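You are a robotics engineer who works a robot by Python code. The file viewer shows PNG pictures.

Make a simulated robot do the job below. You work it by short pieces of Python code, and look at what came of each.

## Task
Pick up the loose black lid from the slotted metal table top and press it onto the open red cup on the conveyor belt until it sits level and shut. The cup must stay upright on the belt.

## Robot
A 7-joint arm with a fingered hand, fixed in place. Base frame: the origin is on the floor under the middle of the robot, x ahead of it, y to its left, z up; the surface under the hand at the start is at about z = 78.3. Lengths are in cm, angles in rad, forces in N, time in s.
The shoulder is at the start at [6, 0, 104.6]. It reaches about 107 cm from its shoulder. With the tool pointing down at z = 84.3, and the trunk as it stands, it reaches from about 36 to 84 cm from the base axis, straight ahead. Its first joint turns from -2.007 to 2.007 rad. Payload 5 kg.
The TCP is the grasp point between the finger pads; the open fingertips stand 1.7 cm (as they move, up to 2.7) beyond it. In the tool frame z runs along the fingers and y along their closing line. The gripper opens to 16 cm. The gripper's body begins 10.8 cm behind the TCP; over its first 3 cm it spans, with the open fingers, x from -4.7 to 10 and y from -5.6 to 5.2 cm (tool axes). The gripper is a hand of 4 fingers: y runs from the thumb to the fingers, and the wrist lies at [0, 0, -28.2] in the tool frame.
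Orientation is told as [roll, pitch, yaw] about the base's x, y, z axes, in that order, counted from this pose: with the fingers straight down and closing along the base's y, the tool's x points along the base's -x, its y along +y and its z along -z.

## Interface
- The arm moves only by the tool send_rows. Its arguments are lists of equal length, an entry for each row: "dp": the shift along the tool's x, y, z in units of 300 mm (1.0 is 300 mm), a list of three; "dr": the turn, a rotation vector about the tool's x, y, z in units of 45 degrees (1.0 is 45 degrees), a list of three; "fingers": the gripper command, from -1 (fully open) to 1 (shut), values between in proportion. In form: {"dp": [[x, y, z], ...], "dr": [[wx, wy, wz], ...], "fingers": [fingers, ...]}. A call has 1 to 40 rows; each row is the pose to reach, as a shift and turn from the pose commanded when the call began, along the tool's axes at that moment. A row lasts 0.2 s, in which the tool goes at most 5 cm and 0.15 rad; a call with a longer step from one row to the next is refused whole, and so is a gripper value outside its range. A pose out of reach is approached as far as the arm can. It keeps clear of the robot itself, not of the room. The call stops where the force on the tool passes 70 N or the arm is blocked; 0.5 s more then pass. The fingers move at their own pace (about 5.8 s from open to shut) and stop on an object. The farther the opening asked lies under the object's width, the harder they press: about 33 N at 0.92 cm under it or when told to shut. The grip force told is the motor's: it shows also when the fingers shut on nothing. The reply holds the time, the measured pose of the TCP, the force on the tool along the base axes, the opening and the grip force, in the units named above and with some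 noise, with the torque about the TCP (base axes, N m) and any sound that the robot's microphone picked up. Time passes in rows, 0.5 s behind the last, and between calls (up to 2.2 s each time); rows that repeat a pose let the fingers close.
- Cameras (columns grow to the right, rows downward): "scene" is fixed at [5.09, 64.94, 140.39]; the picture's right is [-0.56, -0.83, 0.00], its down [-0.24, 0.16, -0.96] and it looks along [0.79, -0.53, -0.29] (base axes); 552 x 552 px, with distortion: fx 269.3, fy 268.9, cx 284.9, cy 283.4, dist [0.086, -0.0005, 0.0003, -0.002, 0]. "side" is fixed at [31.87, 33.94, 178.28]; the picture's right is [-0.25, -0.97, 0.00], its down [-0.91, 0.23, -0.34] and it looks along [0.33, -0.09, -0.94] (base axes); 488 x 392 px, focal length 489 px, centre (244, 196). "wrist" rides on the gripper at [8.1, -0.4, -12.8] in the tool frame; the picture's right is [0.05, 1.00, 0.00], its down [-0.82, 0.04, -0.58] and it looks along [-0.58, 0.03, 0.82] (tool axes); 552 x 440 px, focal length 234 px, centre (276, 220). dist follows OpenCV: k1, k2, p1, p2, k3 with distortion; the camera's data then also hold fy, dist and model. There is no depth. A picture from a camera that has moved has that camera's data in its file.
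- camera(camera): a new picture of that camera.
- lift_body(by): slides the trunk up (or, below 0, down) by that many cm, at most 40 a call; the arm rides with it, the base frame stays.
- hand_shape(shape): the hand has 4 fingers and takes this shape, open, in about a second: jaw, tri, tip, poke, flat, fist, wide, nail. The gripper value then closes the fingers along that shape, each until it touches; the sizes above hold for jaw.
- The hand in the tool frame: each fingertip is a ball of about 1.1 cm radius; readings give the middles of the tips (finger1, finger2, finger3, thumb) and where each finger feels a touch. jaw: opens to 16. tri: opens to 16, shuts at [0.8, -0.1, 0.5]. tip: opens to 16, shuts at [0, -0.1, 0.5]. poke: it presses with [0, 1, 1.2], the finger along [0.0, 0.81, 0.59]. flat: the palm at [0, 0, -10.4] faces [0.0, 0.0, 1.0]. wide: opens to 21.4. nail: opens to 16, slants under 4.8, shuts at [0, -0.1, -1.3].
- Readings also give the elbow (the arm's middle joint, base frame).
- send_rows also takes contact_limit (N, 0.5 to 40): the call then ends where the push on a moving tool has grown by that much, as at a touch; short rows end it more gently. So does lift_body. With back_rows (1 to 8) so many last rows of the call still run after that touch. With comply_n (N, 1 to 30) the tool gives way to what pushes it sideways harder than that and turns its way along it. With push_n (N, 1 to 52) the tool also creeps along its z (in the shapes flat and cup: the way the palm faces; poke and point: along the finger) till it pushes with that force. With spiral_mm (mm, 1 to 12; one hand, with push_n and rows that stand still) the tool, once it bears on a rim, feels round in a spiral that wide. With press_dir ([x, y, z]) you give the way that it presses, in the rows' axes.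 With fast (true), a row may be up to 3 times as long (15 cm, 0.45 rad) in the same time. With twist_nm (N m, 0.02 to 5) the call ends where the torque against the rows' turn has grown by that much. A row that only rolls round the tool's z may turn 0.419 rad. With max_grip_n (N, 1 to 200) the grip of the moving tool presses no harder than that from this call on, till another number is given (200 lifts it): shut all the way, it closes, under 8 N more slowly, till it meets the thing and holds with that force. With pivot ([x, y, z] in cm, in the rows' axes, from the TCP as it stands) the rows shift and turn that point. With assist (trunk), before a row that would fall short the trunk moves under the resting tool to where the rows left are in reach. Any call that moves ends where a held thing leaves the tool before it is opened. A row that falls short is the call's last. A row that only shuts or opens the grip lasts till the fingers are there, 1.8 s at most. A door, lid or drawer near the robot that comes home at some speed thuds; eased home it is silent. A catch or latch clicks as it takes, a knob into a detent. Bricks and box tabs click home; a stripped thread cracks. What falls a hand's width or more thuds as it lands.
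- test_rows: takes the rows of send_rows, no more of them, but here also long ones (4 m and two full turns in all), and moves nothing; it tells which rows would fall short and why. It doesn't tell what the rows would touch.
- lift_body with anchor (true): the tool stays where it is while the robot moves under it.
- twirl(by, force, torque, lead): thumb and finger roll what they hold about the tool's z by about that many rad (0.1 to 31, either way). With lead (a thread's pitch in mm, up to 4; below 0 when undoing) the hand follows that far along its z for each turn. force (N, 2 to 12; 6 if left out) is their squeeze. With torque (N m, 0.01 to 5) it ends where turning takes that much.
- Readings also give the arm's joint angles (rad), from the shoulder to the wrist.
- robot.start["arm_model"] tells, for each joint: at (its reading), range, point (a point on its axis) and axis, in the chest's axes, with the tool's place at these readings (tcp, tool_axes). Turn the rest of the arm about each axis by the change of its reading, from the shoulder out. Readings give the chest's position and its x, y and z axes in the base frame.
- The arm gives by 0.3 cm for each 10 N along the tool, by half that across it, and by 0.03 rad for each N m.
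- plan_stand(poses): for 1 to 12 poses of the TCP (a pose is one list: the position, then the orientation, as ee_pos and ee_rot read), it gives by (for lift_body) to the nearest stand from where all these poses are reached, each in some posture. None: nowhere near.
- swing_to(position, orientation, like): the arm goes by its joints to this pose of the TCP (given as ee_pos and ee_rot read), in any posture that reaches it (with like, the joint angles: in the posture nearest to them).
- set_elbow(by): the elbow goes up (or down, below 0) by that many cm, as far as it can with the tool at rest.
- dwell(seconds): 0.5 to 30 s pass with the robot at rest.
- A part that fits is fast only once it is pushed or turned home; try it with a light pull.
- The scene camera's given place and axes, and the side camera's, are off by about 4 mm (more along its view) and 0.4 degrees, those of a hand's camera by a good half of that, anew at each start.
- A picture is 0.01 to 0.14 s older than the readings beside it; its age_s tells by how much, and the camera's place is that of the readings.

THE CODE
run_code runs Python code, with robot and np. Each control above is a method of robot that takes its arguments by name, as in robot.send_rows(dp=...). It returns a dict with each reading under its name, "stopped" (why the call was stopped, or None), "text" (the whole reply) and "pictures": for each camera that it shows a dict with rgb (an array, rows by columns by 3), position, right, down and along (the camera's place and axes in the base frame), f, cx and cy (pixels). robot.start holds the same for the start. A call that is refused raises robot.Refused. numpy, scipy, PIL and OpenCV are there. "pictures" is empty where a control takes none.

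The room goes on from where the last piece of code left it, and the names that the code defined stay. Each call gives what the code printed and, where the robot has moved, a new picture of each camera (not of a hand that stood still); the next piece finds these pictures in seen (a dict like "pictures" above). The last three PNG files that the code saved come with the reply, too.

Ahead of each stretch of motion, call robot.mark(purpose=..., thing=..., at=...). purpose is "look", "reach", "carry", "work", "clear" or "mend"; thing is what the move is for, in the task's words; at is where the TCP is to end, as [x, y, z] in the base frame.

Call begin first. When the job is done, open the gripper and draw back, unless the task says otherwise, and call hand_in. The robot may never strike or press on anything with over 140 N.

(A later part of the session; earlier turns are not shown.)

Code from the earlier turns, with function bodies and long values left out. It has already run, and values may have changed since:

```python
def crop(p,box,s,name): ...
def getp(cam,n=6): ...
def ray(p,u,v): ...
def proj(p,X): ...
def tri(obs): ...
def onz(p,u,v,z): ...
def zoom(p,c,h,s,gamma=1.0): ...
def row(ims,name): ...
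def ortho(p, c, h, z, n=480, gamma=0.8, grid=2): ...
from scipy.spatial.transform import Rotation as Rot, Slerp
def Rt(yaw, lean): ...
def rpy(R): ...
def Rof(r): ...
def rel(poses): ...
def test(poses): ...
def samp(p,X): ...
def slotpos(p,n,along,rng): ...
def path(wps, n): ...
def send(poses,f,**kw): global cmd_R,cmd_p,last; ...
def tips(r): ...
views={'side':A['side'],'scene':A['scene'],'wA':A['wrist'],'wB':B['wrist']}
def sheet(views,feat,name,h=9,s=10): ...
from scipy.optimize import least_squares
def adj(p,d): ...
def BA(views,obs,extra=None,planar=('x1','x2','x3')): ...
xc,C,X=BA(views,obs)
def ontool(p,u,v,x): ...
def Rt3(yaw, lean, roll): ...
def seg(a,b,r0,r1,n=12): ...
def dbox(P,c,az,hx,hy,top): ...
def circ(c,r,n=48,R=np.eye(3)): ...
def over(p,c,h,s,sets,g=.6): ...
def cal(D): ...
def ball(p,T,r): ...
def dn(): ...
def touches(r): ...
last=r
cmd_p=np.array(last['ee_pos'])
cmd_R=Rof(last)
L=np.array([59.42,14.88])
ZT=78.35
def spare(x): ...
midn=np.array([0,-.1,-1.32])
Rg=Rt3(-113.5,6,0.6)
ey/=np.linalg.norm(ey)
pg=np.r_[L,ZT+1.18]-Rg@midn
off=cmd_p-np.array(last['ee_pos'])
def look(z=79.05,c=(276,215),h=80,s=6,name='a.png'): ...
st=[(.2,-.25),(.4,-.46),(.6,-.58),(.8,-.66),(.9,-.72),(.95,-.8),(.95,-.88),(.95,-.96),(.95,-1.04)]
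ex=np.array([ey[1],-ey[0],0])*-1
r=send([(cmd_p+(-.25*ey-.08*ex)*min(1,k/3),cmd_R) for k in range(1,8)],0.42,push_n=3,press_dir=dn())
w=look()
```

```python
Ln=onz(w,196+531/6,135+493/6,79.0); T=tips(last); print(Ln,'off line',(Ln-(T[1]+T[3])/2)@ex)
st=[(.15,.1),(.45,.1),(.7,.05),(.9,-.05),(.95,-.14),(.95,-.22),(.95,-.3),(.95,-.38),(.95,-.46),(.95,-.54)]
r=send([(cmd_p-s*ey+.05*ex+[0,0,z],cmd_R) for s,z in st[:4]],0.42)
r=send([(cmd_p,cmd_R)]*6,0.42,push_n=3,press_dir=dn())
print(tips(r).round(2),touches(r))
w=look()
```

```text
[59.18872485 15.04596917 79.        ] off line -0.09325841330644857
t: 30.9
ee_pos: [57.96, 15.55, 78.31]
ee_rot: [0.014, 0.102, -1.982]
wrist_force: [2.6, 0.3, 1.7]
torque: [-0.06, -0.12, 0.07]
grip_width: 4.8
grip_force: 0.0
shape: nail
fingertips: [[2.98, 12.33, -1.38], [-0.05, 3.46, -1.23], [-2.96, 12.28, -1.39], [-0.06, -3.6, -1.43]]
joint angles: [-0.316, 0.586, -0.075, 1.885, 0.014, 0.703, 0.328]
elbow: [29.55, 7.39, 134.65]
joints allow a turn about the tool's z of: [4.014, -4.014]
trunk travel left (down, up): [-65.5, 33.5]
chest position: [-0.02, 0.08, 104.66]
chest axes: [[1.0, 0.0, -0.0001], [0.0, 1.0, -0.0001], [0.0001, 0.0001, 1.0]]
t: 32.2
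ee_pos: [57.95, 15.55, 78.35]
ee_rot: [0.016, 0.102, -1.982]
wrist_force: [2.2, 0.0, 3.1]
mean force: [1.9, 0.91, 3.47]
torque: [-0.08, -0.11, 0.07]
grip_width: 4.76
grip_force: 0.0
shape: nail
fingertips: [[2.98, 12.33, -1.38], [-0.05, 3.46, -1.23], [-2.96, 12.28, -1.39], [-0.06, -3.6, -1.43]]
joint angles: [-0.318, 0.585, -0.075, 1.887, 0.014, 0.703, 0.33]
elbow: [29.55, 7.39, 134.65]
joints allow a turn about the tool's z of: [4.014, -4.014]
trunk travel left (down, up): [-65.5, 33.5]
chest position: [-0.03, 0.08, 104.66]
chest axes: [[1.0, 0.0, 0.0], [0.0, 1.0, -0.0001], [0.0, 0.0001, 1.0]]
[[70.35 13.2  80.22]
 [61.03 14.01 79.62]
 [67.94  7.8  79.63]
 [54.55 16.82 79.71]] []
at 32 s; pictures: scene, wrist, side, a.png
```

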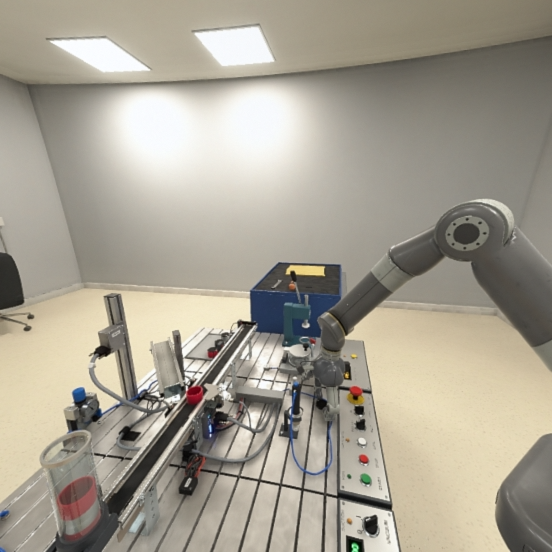

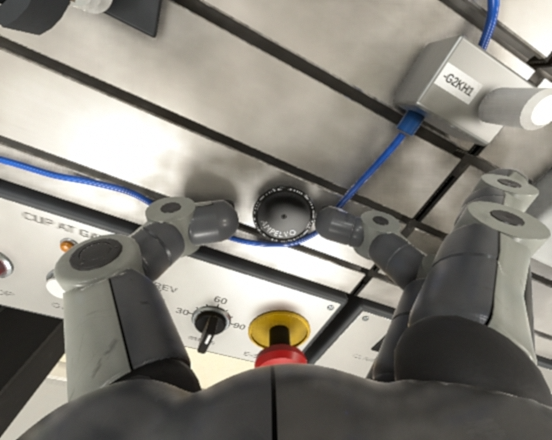

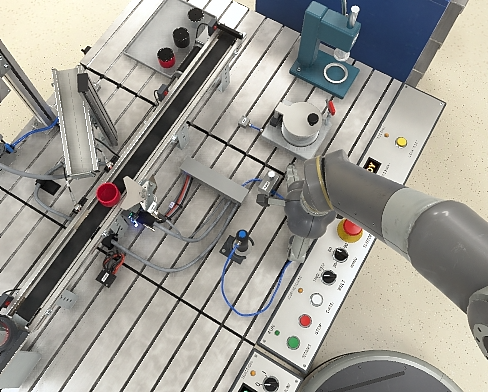

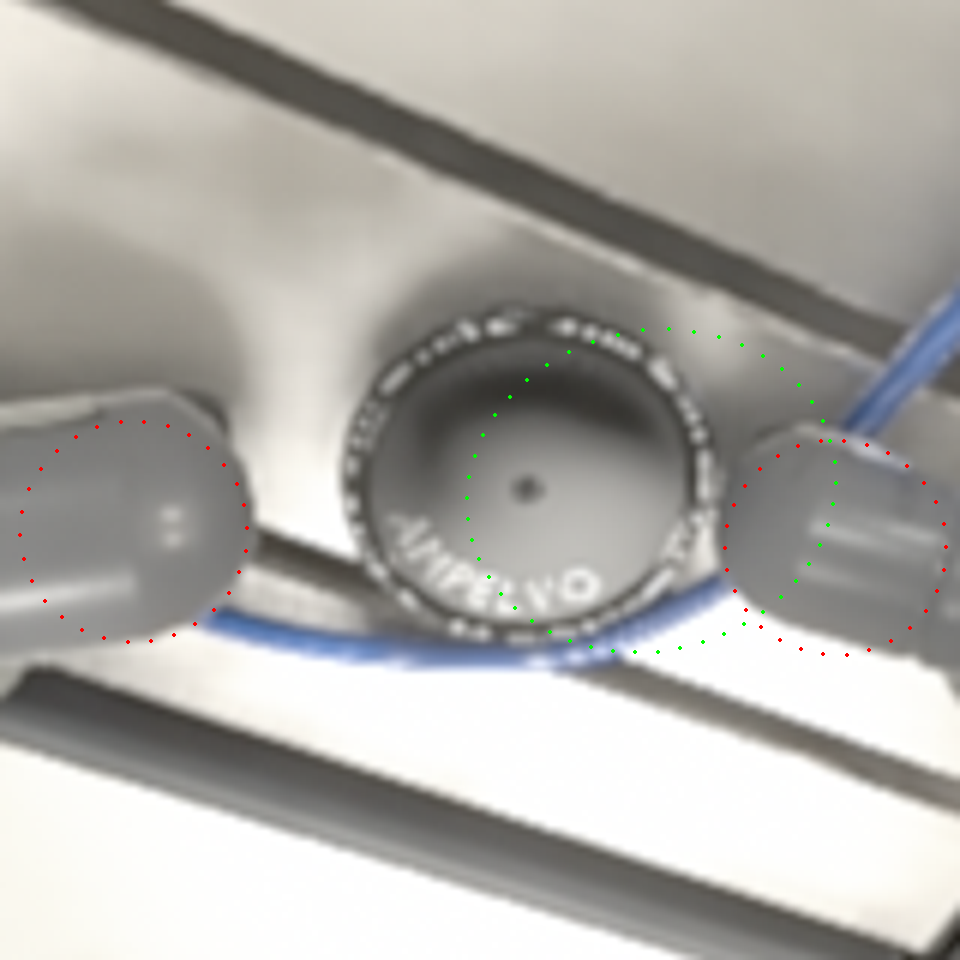

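```python
Ln=onz(w,196+527/6,135+489/6,79.0); T=tips(last); print(Ln,'off line',(Ln-(T[1]+T[3])/2)@ex); L=Ln[:2]
r=send([(cmd_p,cmd_R)]*5,[.46,.5,.545,.545,.545],max_grip_n=200)
print(tips(r).round(2),touches(r))
w=look()
```

```text
[58.24877306 15.46794984 79.        ] off line 0.23380214516287737
t: 33.9
ee_pos: [58.01, 15.56, 78.41]
ee_rot: [0.018, 0.1, -1.984]
wrist_force: [-1.1, 0.0, 6.3]
mean force: [0.89, 0.05, 2.58]
torque: [-0.16, -0.2, 0.02]
grip_width: 3.43
grip_force: 1.9
shape: nail
fingertips: [[3.02, 11.18, -0.36], [-0.01, 2.66, -1.26], [-2.98, 11.77, -0.9], [0.05, -2.97, -1.44]]
touch: [-, [0.02, 1.88, -0.66], [-3.05, 11.74, 0.04], [0.13, -1.97, -0.79]]
joint angles: [-0.319, 0.583, -0.077, 1.888, 0.012, 0.702, 0.333]
elbow: [29.57, 7.61, 134.82]
joints allow a turn about the tool's z of: [4.014, -4.014]
trunk travel left (down, up): [-65.5, 33.5]
chest position: [-0.05, 0.07, 104.66]
chest axes: [[1.0, 0.0, 0.0002], [0.0, 1.0, 0.0], [-0.0002, 0.0, 1.0]]
[[69.43 13.77 79.27]
 [60.37 14.37 79.71]
 [67.54  8.02 79.22]
 [55.23 16.68 79.79]] [None, ([59.7, 14.76, 79.1], [-0.67, 0.39, -0.61], 0.98), ([67.54, 8.05, 78.28], [-0.0, 0.03, -0.94], 0.94), ([56.21, 16.41, 79.17], [0.98, -0.28, -0.62], 1.2)]
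at 34 s; pictures: scene, wrist, side, a.png
```

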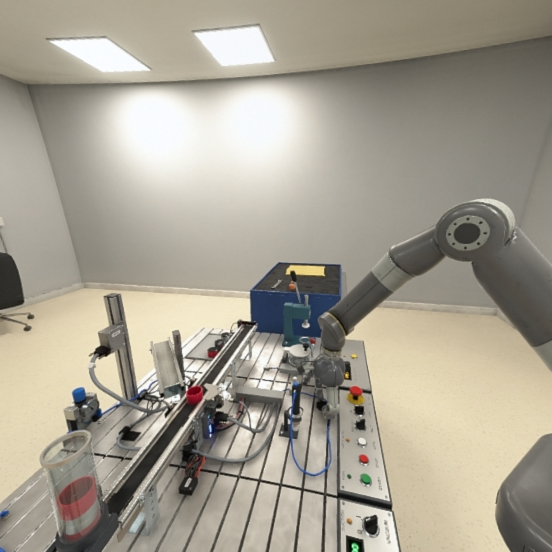

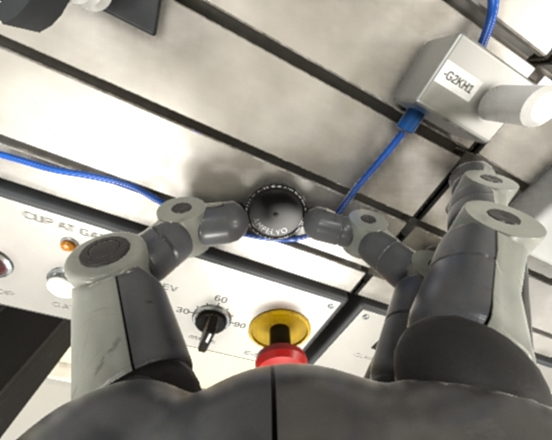

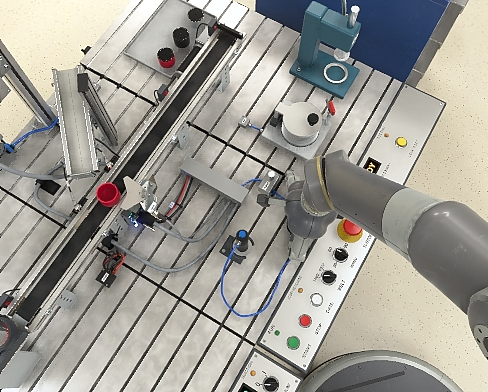

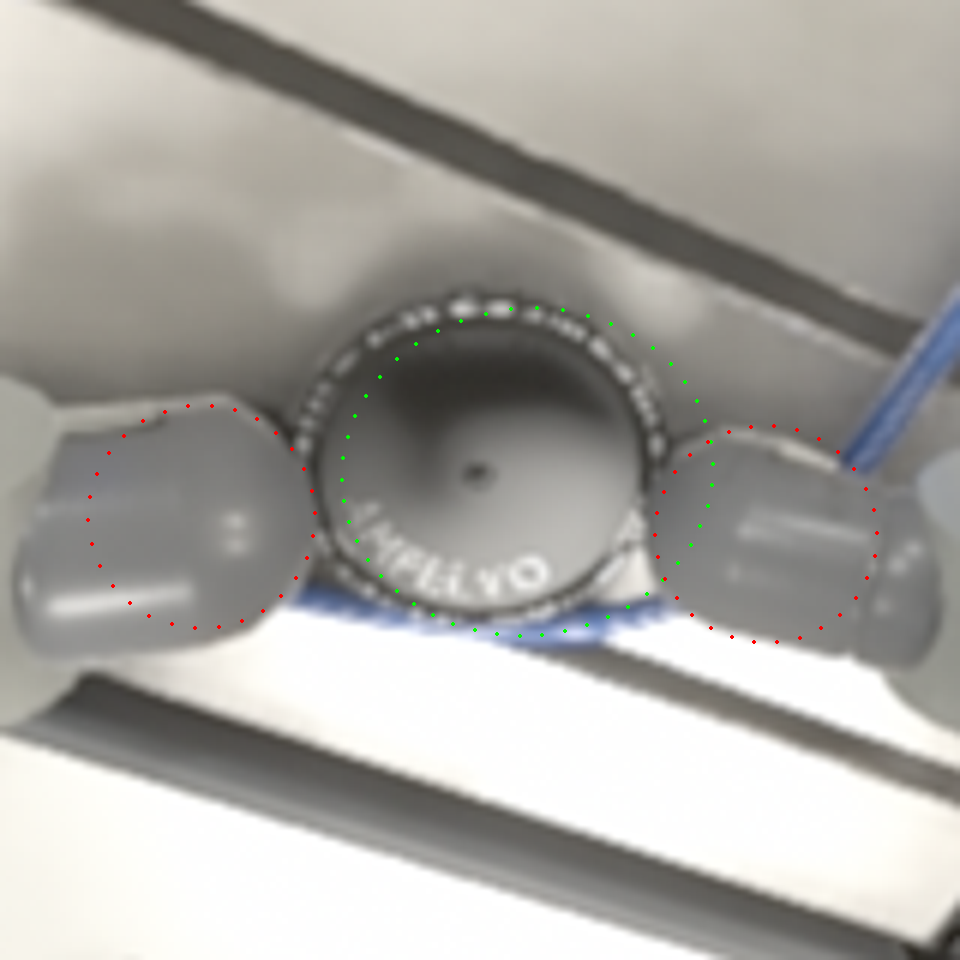

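```python
robot.mark(purpose='carry',thing='loose black lid',at=[69.1,50.5,92.5])
r=send([(cmd_p+[0,0,z],cmd_R) for z in (0,0,0,.2,.6,1.1,1.6,2.0)],1.0,max_grip_n=5)
print(tips(r).round(2),touches(r))
w=look()
```

```text
t: 35.9
ee_pos: [57.99, 15.63, 80.32]
ee_rot: [0.012, 0.102, -1.984]
wrist_force: [0.2, 0.6, 0.5]
torque: [0.0, -0.05, -0.01]
grip_width: 3.08
grip_force: 4.7
shape: nail
fingertips: [[2.97, 10.1, 0.19], [-0.01, 2.58, -1.24], [-2.98, 11.09, -0.37], [-0.04, -2.86, -1.42]]
touch: [-, [0.34, 1.92, -0.24], -, [0.11, -2.09, -0.4]]
joint angles: [-0.321, 0.55, -0.08, 1.883, -0.005, 0.75, 0.326]
elbow: [28.72, 6.93, 135.38]
joints allow a turn about the tool's z of: [4.014, -4.014]
trunk travel left (down, up): [-65.5, 33.5]
chest position: [-0.03, 0.08, 104.66]
chest axes: [[1.0, 0.0001, 0.0], [-0.0001, 1.0, -0.0001], [0.0, 0.0001, 1.0]]
[[68.43 14.29 80.55]
 [60.28 14.47 81.58]
 [66.93  8.42 80.52]
 [55.28 16.62 81.69]] [None, ([59.87, 15.15, 80.62], [-0.41, 0.67, -0.97], 1.25), None, ([56.1, 16.54, 80.7], [0.82, -0.08, -0.99], 1.29)]
at 36 s; pictures: scene, wrist, side, a.png
```

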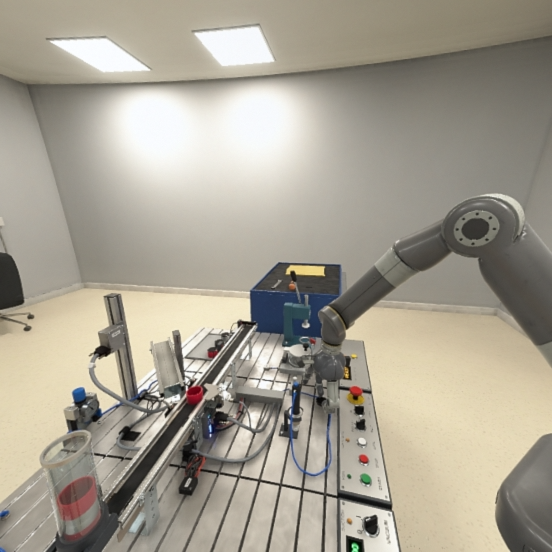

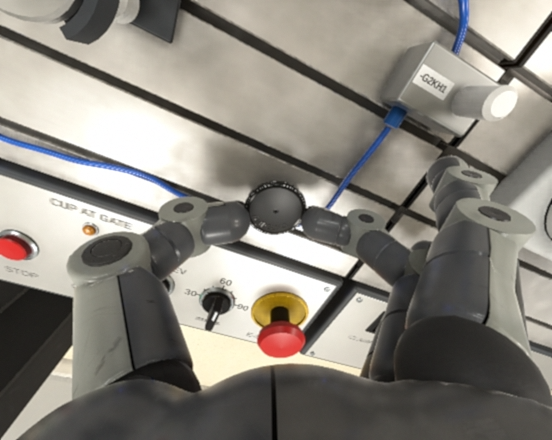

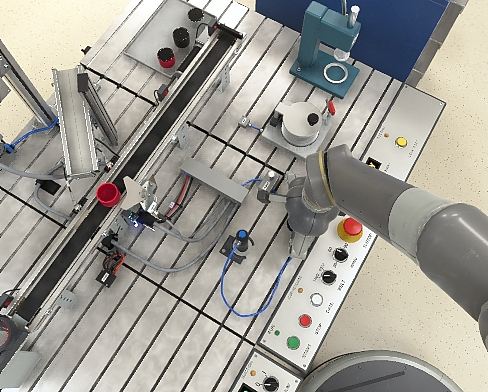

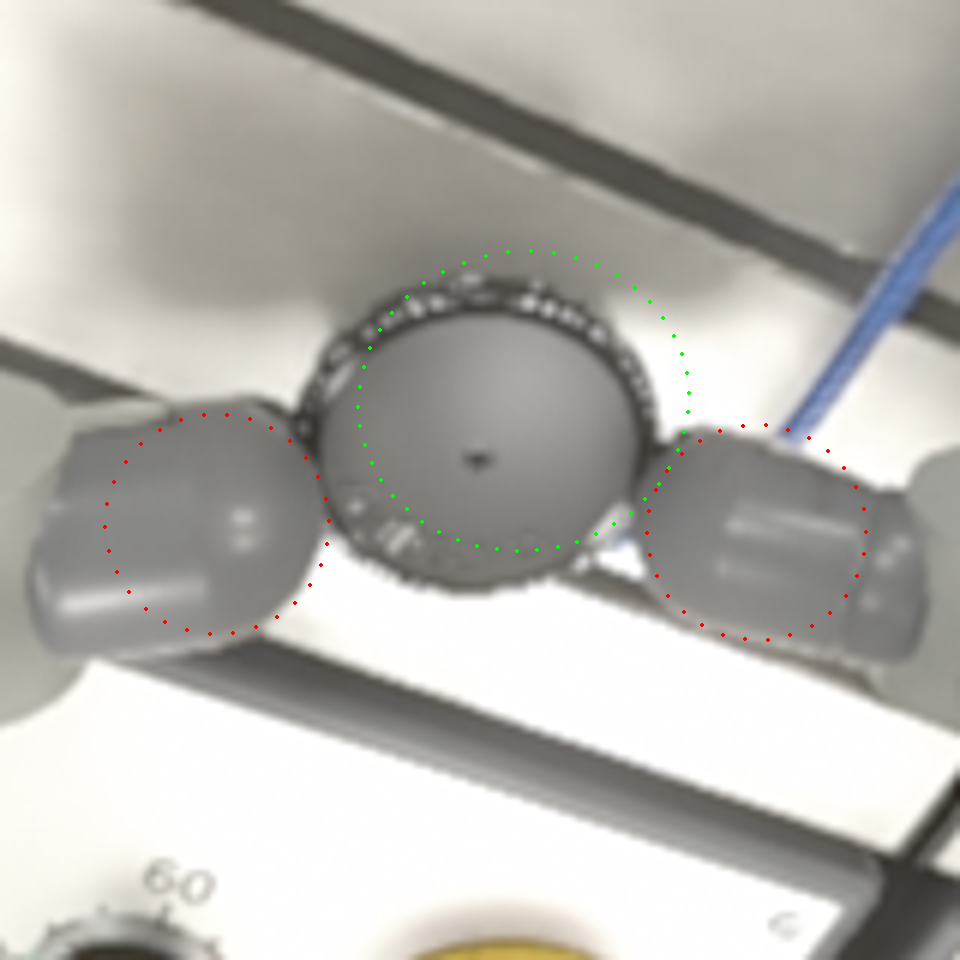

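```python
F=cal({c:getp(c) for c in ['scene','side','wrist']})
zoom(F['wrist'],(276,210),40,14,.6).save('a.png')
T=tips(last)
row([over(F[v],tuple(np.round(proj(F[v],[58,15.9,80.6])[0]).astype(int)),22,16,[(T,'red')],.7) for v in ('scene','side')],'b.png')
```

```text
at 36 s; pictures: a.png, b.png
```

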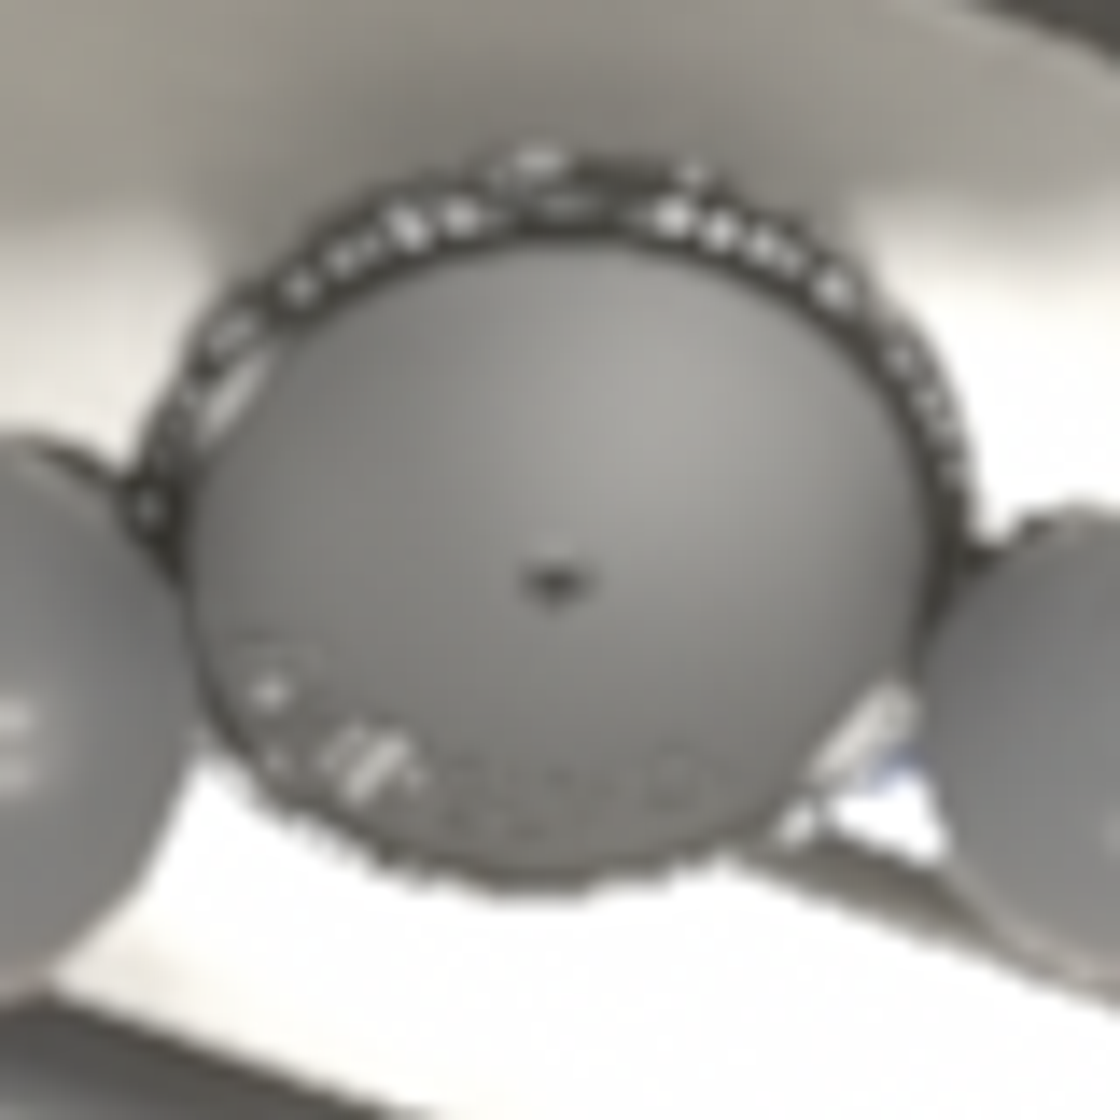

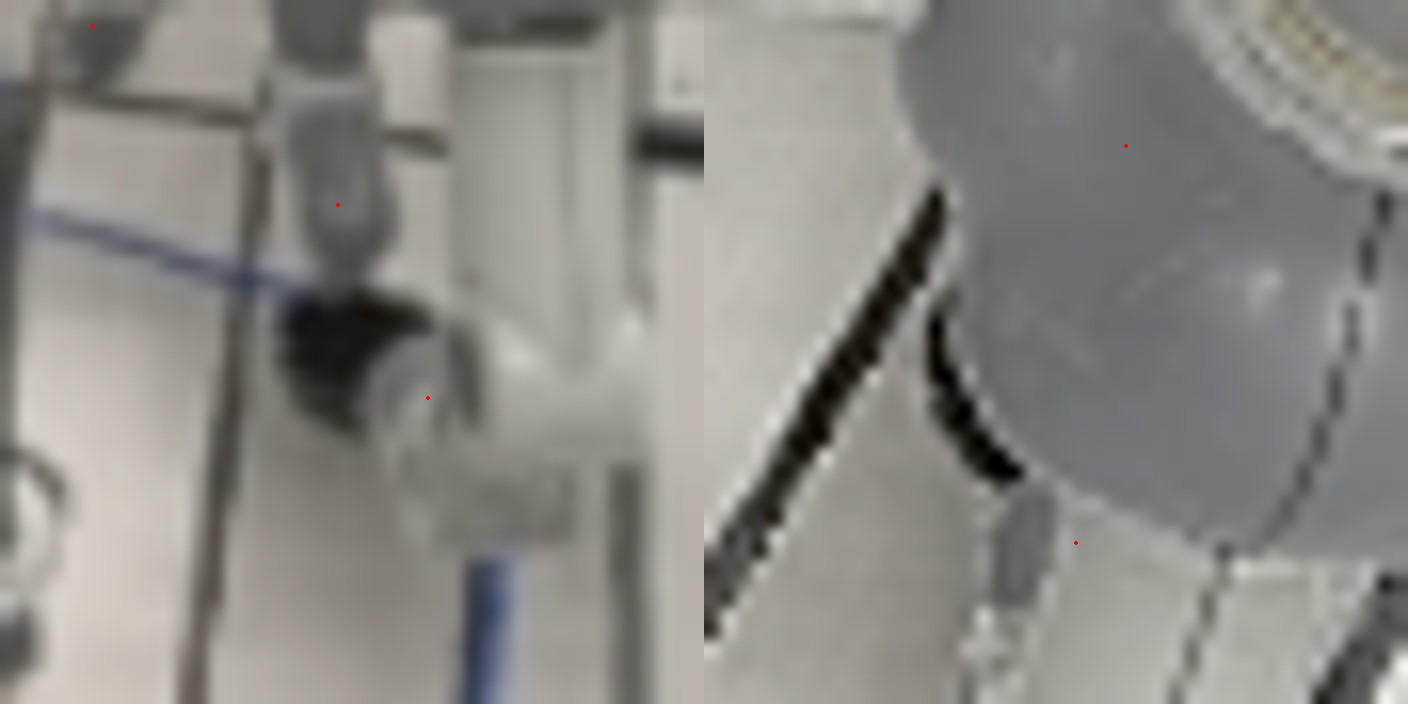

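```python
def fitlid(p,inner,far,near,dot,c0):
    def model(x):
        R=Rot.from_rotvec([x[3],x[4],0]).as_matrix(); return x[:3],R
    def rad(pts,c,R,dz):
        out=[]
        for u,v in pts:
            o,d=ray(p,u,v); n=R[:,2]; cc=c+dz*n; q=o+d*((cc-o)@n)/(d@n); out.append(np.linalg.norm(q-cc))
        return np.array(out)
    def res(x):
        c,R=model(x)
        return np.r_[rad(inner,c,R,0)-1.72,rad(far,c,R,-.12)-1.99,rad(near,c,R,-.25)-1.99,(proj(p,c)[0]-dot)*.06]
    s=least_squares(res,np.r_[c0,0,0]); c,R=model(s.x); print('rms',np.sqrt(np.mean(s.fun**2)).round(3)); return c,R[:,2]
f=lambda a:np.array(a,float)/14+[236,170]
c,n=fitlid(F['wrist'],f([(190,580),(205,480),(300,330),(420,265),(560,243),(700,265),(820,345),(900,450),(928,560),(912,660)]),f([(250,785),(400,872),(540,897),(700,868)]),f([(145,440),(220,295),(390,180),(620,155),(760,200),(900,315),(975,480)]),f((553,580)),[58,16,80.8])
Rn=Rof(last); pn=np.array(last['ee_pos'])
print(c,n,np.degrees(np.arccos(n[2]))); ct=Rn.T@(c-pn); nt=Rn.T@n; print('tool',ct,nt,np.degrees(np.arctan2(nt[:2],-nt[2])))
f6=lambda a:np.array(a,float)/6+[196,135]
```

```text
rms 0.022
[57.75227775 15.72333904 80.3430611 ] [-0.05172376 -0.07315273  0.99597858] 5.14011708323279
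tool [-0.00757275 -0.25488936 -0.02701724] [ 0.01410434 -0.00599863 -0.99988254] [ 0.80816069 -0.34373239]
at 36 s; pictures: none, as the robot has not moved
```

```python
r=robot.lift_body(by=16); print(r['text']); last=r
cmd_p=np.array(r['ee_pos']); cmd_R=Rof(r)
cup=np.array(X['cup']); lt=np.array([.22,-.12,-.4])
def test(poses):
    dp,dr=rel(poses)
    return robot.test_rows(dp=dp,dr=dr,fingers=[1]*len(dp))['text'].split('\n')[0]
for l in (4,5,6,7,8):
    R=Rt3(-141.3,l,0)
    print(l,test([(cup+[0,0,4]-R@lt,R),(cup+[0.25,.2,.3]-R@lt,R)]))
w=look()
```

```text
t: 38.4
ee_pos: [58.01, 15.73, 96.16]
ee_rot: [0.012, 0.102, -1.984]
wrist_force: [-0.5, 0.2, 1.0]
torque: [-0.02, -0.01, 0.01]
grip_width: 3.08
grip_force: 5.4
shape: nail
fingertips: [[2.97, 10.1, 0.19], [-0.01, 2.58, -1.24], [-2.98, 11.09, -0.37], [-0.04, -2.86, -1.42]]
touch: [-, [0.27, 1.91, -0.22], -, [0.1, -2.08, -0.45]]
joint angles: [-0.323, 0.553, -0.08, 1.881, -0.003, 0.749, 0.326]
elbow: [28.92, 7.37, 151.65]
trunk travel left (down, up): [-81.5, 17.5]
chest position: [-0.12, 0.01, 120.65]
chest axes: [[1.0, 0.0, 0.0], [0.0, 1.0, -0.0001], [0.0, 0.0001, 1.0]]
4 would fall short: row 2 (row 2: the arm is stretched; short by 2.5 cm and 0.0 rad; no clear posture reaches the last pose from here; it does with the tool turned by [0.157, -0.209, 0.0] rad about the base axes; with assist the robot looks for a place from which the rows are in reach)
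5 every row is in reach
6 every row is in reach
7 every row is in reach
8 every row is in reach
at 38 s; pictures: scene, wrist, side, a.png
```

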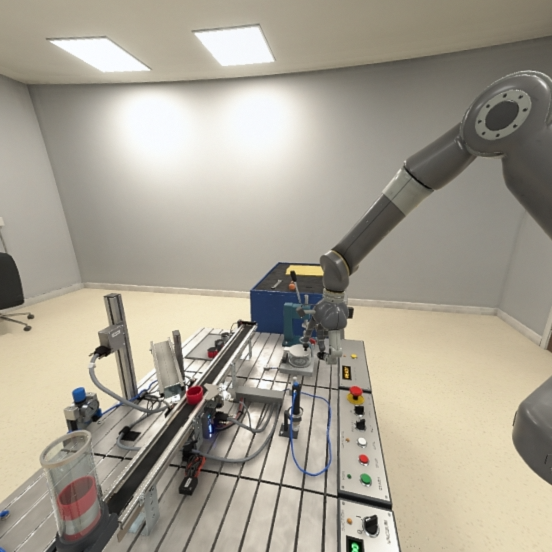

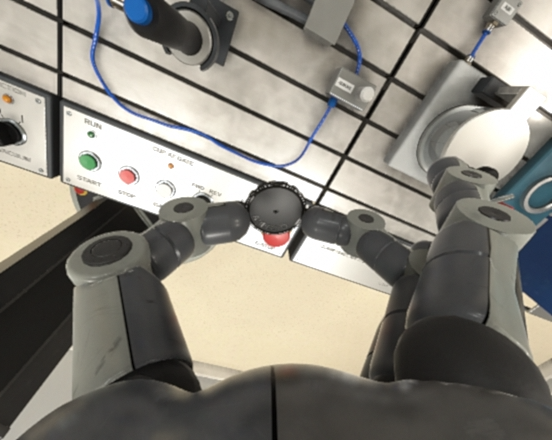

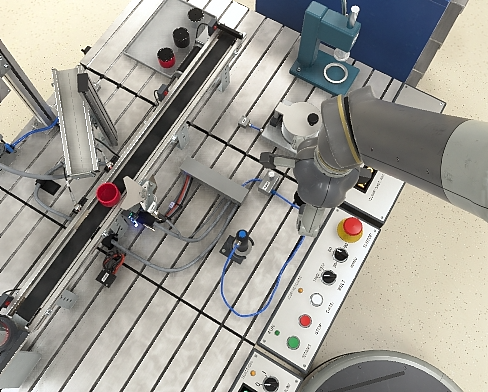

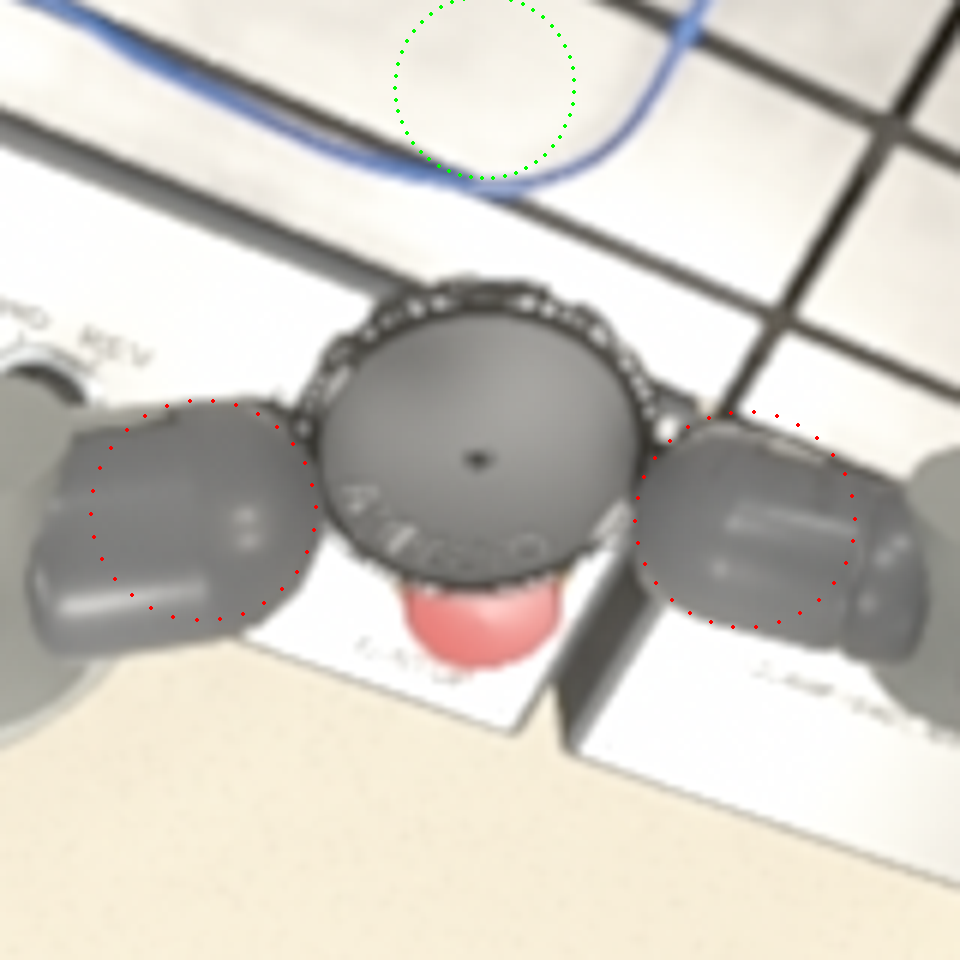

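```python
G0={c:getp(c,4) for c in ['scene','side']}
Rc=Rt3(-141.3,7,0); er=np.array([np.cos(np.radians(38.7)),np.sin(np.radians(38.7)),0])
pc=cup+[0,0,.3]-Rc@lt
robot.mark(purpose='carry',thing='loose black lid',at=pc.tolist())
r=send(path([(np.array([63.8,33,99]),Rt3(-128,7,.3)),(pc+[0,0,4.3]-2.5*er,Rc)],20),1.0)
print(tips(r).round(2))
G={c:getp(c) for c in ['scene','side','wrist']}; Gc=cal(G)
over(Gc['wrist'],(276,185),65,8,[(circ(cup,1.95),'lime')],.7).save('a.png')
row([over(Gc[v],tuple(np.round(proj(Gc[v],cup+[0,0,2])[0]).astype(int)),35,10,[(circ(cup,1.95,20),'lime')],.7) for v in ('scene','side')],'b.png')
```

```text
t: 42.9
ee_pos: [66.95, 48.75, 96.65]
ee_rot: [-0.005, 0.123, -2.462]
wrist_force: [-0.6, 0.7, 0.0]
torque: [0.02, 0.01, 0.0]
grip_width: 3.13
grip_force: 5.2
shape: nail
fingertips: [[2.97, 10.1, 0.19], [-0.01, 2.58, -1.24], [-2.98, 11.09, -0.37], [-0.04, -2.86, -1.42]]
touch: [-, [0.44, 1.89, -0.14], -, [0.12, -2.08, -0.41]]
joint angles: [-0.77, 1.112, -0.243, 0.827, -0.113, 1.297, 1.101]
elbow: [32.88, 24.83, 134.43]
joints allow a turn about the tool's z of: [2.094, -4.363]
trunk travel left (down, up): [-81.5, 17.5]
chest position: [-0.11, 0.02, 120.65]
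chest axes: [[1.0, 0.0, -0.0001], [0.0, 1.0, -0.0002], [0.0001, 0.0002, 1.0]]
[[75.61 42.77 96.78]
 [68.45 46.64 97.87]
 [71.59 38.24 96.6 ]
 [64.99 50.83 98.07]]
at 43 s; pictures: scene, wrist, side, a.png, b.png
```

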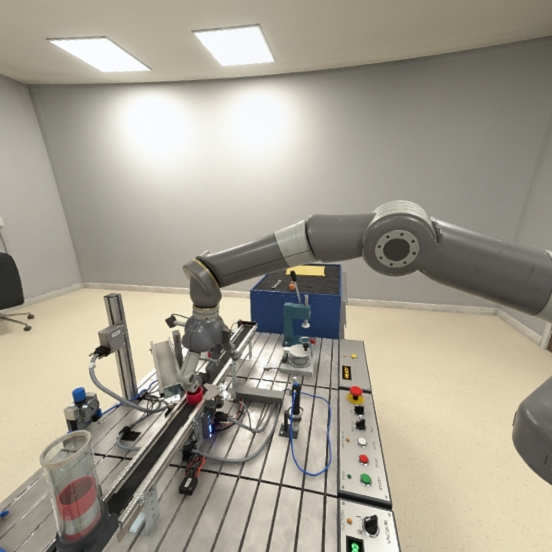

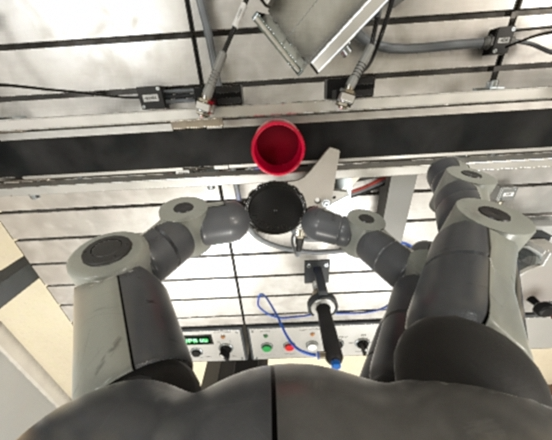

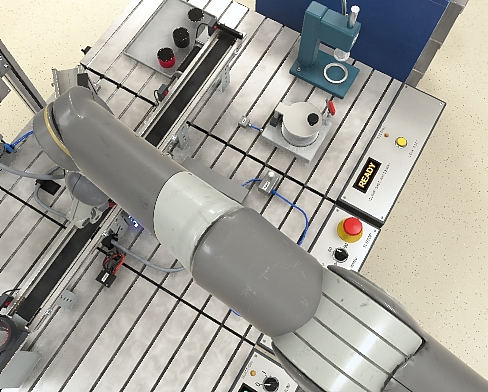

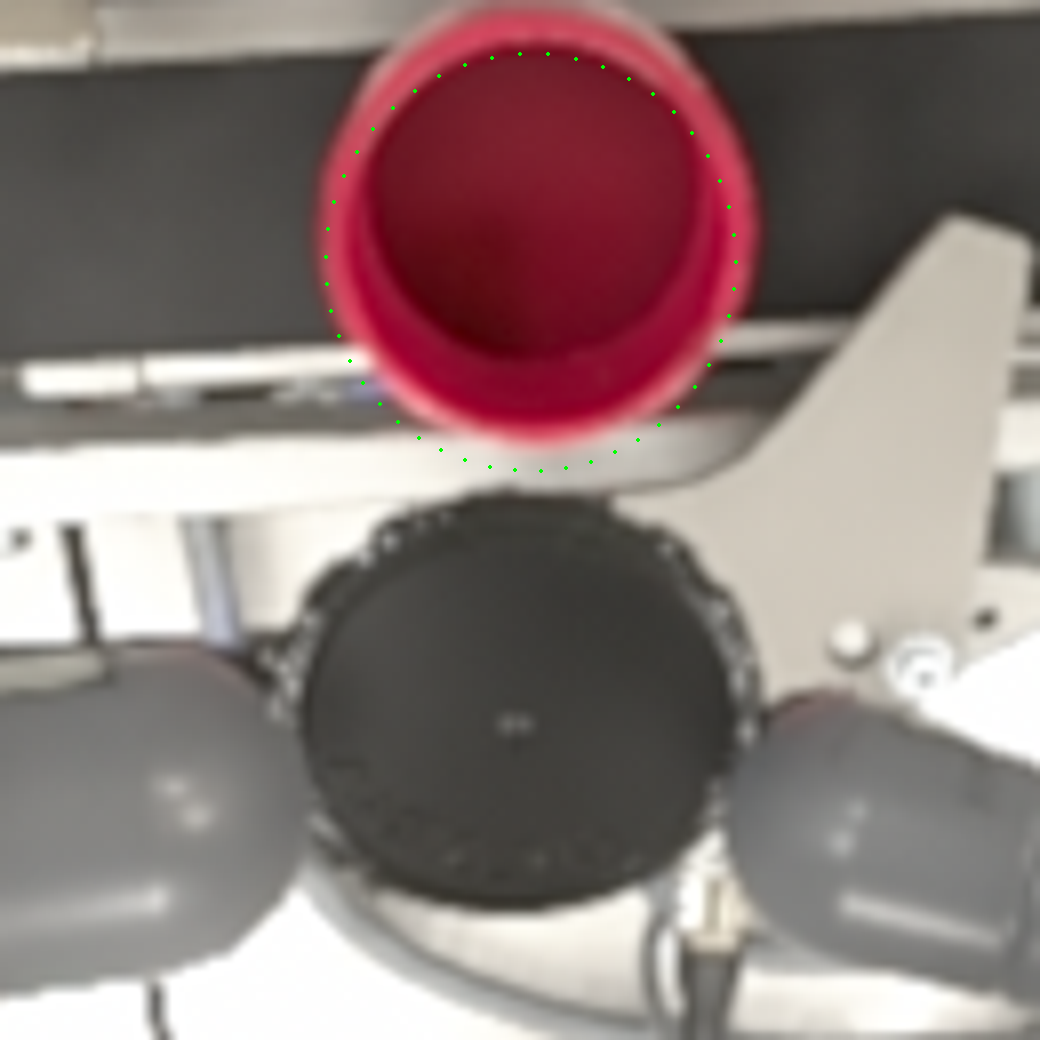

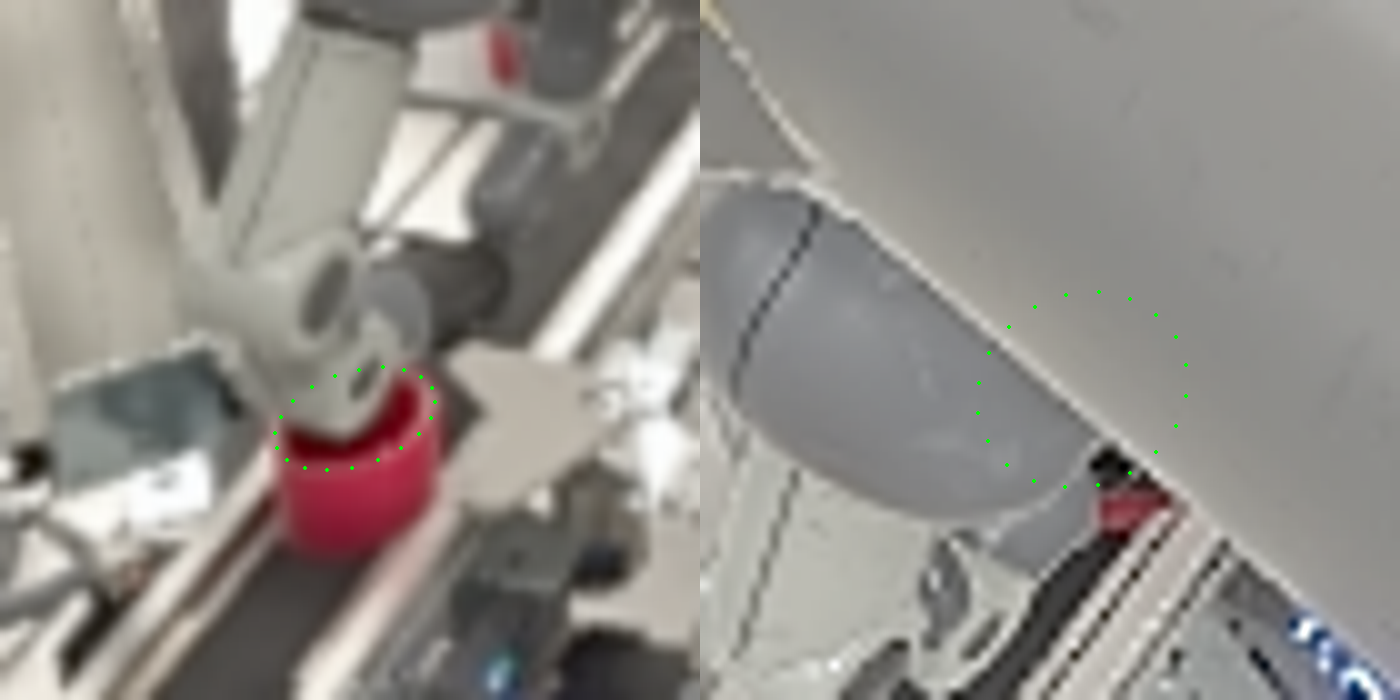

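```python
views['wG']=G['wrist']
Cv={'side':C['side'],'scene':C['scene'],'wA':C['wA'],'wG':Gc['wrist']}
feat2={'gate1':tri([(C['side'],123.3,178.5),(Gc['wrist'],329.8,146.7),(C['scene'],203.8,385.2)])[0],
'pen':tri([(C['side'],242.5,233.7),(C['scene'],296,383.6)])[0],'white':X['white'],'red':X['red'],
'sens1':tri([(C['side'],77.7,208),(Gc['wrist'],204,108)])[0],'sens2':tri([(C['side'],110,165.5),(Gc['wrist'],346,99)])[0]}
print(feat2); sheet(Cv,feat2,'a.png',h=12)
row([ortho(Cv[v],(69.3,50.6),3,92.45,380,.8,1) for v in Cv],'b.png')
zoom(G['wrist'],(278,148),36,14,.7).save('c.png')
```

```text
{'gate1': array([72.12, 47.38, 90.71]), 'pen': array([54.95, 28.04, 93.68]), 'white': array([42.02395401, 16.04223465, 79.79413665]), 'red': array([38.59335881, 19.47051714, 79.79378938]), 'sens1': array([67.86, 56.53, 91.52]), 'sens2': array([75.17, 49.31, 91.26])}
at 43 s; pictures: a.png, b.png, c.png
```

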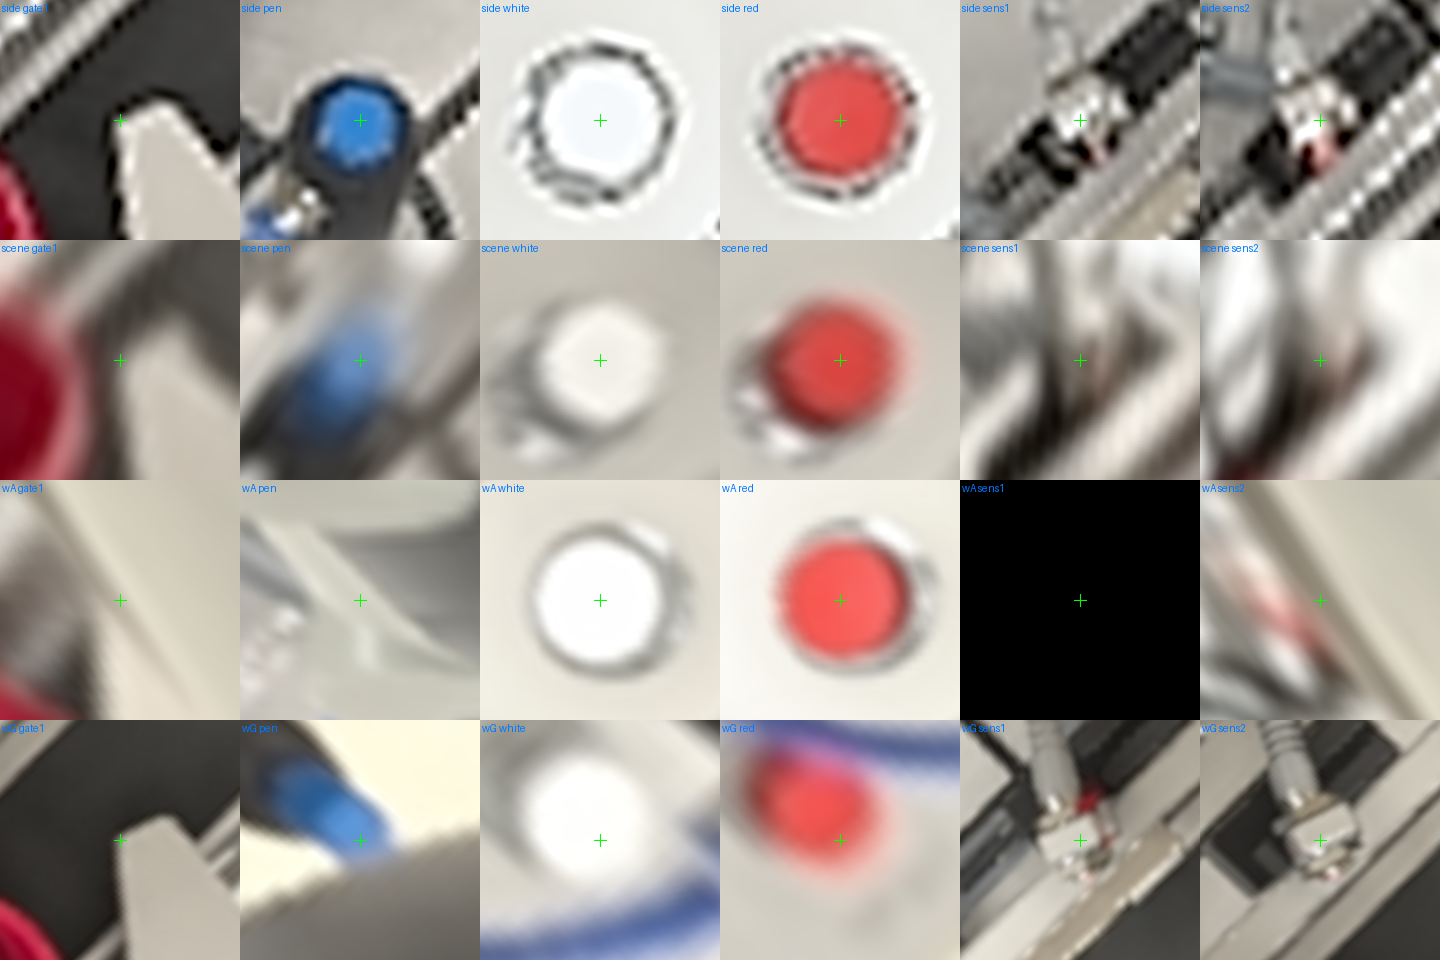

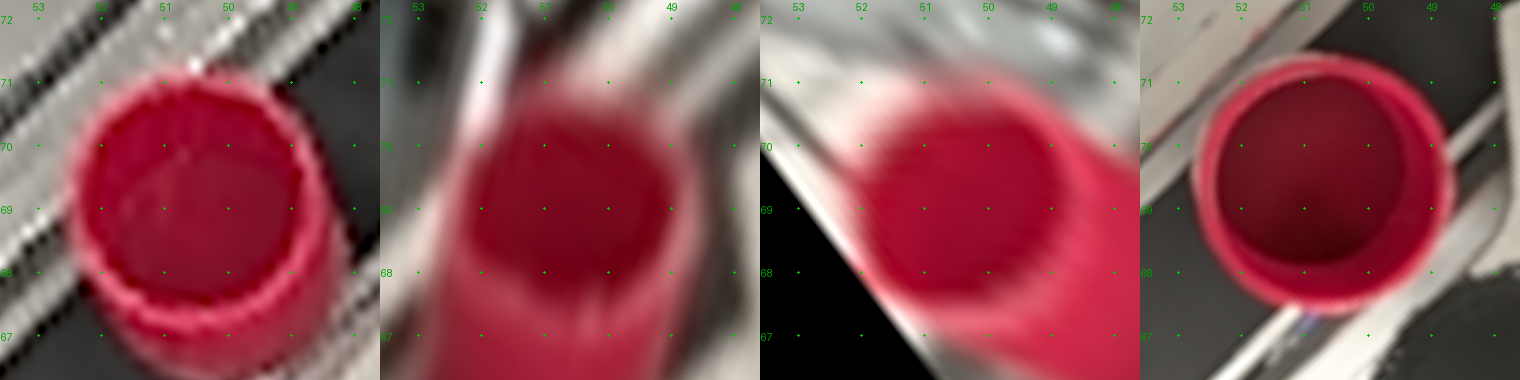

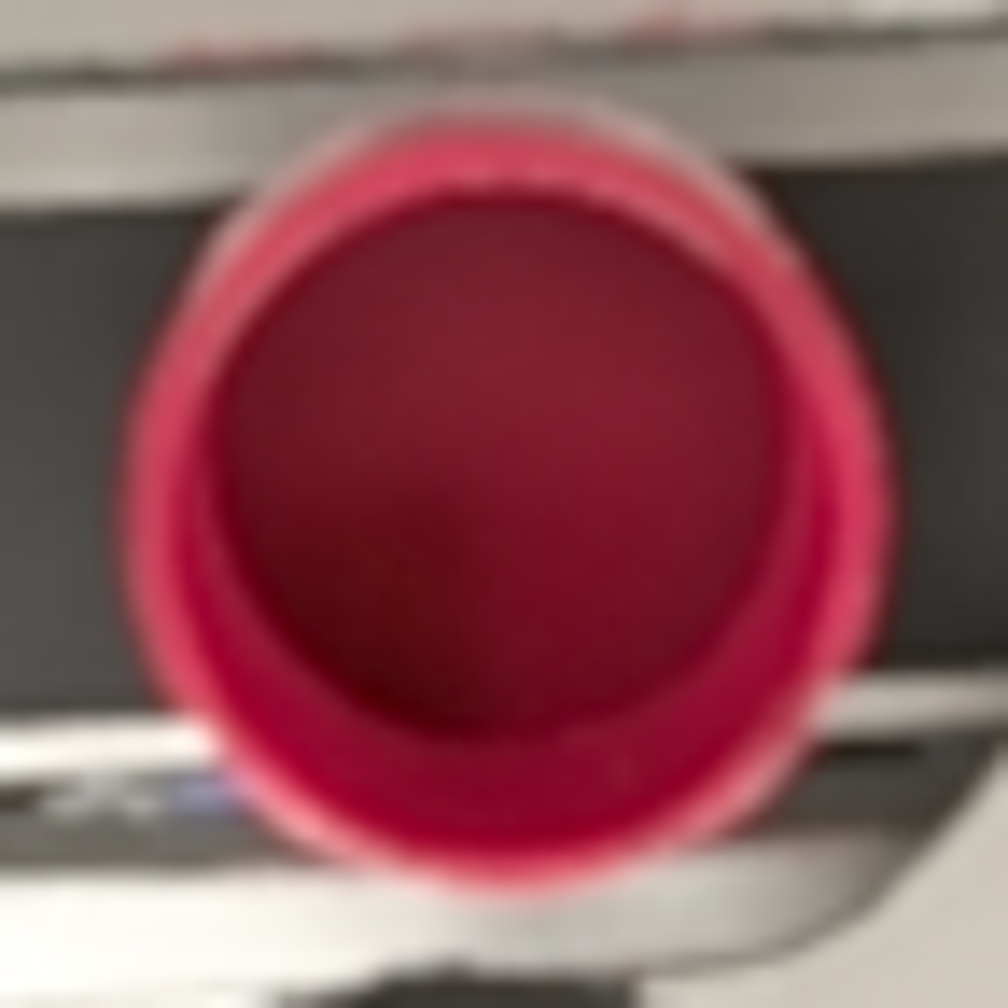

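```python
def lidpos(w,r,uv=(275.5,211.0),zt=-.4):
    R=Rof(r); o,d=ray(w,*uv)
    ot=np.array([8.1,-.4,-12.8])+R.T@(np.c_[w['right'],w['down'],w['along']]@xc[12:15])
    dt=R.T@d; s=(zt-ot[2])/dt[2]
    return o+d*s, ot+dt*s
cupG=onz(Gc['wrist'],278.2,148.8,92.5); lp,ltool=lidpos(Gc['wrist'],last)
Rn=Rof(last); print(cupG,lp,ltool,'tcp by cam',lp-Rn@ltool,last['ee_pos'],cmd_p)
plug=ltool+[0,0,.8]
Rc2=Rt3(-141.3,6.5,0.2)
delta=(cupG+[0,0,.7])-(lp+Rn@[0,0,.8])
tgt=cmd_p+delta-(Rc2-cmd_R)@plug
print(tgt,test([(tgt,Rc2),(tgt-[0,0,1.3],Rc2)]))
r=send(path([(tgt+[0,0,1.3]-.4*er,Rc2),(tgt,Rc2)],10),1.0,contact_limit=3)
H={c:getp(c) for c in ['scene','wrist','side']}; Hc=cal(H)
over(Hc['wrist'],(276,200),55,10,[(circ(cupG,2.05),'lime'),(circ(cupG,1.78),'yellow')],.7).save('a.png')
row([over(Hc[v],tuple(np.round(proj(Hc[v],cup+[0,0,1])[0]).astype(int)),25,14,[],.7) for v in ('scene','side')],'b.png')
lp,_=lidpos(Hc['wrist'],r); print('plug',lp+Rof(r)@[0,0,.8])
```

```text
[69.45458287 50.73442376 92.5       ] [67.12849781 48.92706403 97.11838389] [ 0.24573842 -0.05484999 -0.4       ] tcp by cam [67.01021245 48.76354623 96.690989  ] [66.95, 48.75, 96.65] [67.09936608 48.74321671 96.59665806]
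[69.35332221 50.4887966  93.47494936] every row is in reach
t: 45.6
ee_pos: [69.15, 50.41, 93.54]
ee_rot: [-0.001, 0.114, -2.462]
wrist_force: [0.3, 0.1, -0.2]
torque: [-0.01, -0.01, 0.0]
grip_width: 3.13
grip_force: 5.0
shape: nail
fingertips: [[2.97, 10.1, 0.19], [-0.01, 2.58, -1.24], [-2.98, 11.09, -0.37], [-0.04, -2.86, -1.42]]
touch: [-, [0.41, 1.85, -0.25], -, [0.06, -2.07, -0.42]]
joint angles: [-0.733, 1.323, -0.257, 0.483, -0.157, 1.464, 1.077]
elbow: [35.12, 25.12, 126.25]
joints allow a turn about the tool's z of: [1.92, -4.189]
trunk travel left (down, up): [-81.5, 17.5]
chest position: [-0.11, 0.03, 120.65]
chest axes: [[1.0, 0.0, 0.0], [0.0, 1.0, -0.0002], [0.0, 0.0002, 1.0]]
plug [69.32358825 50.570969   93.16218702]
at 46 s; pictures: scene, wrist, side, a.png, b.png
```

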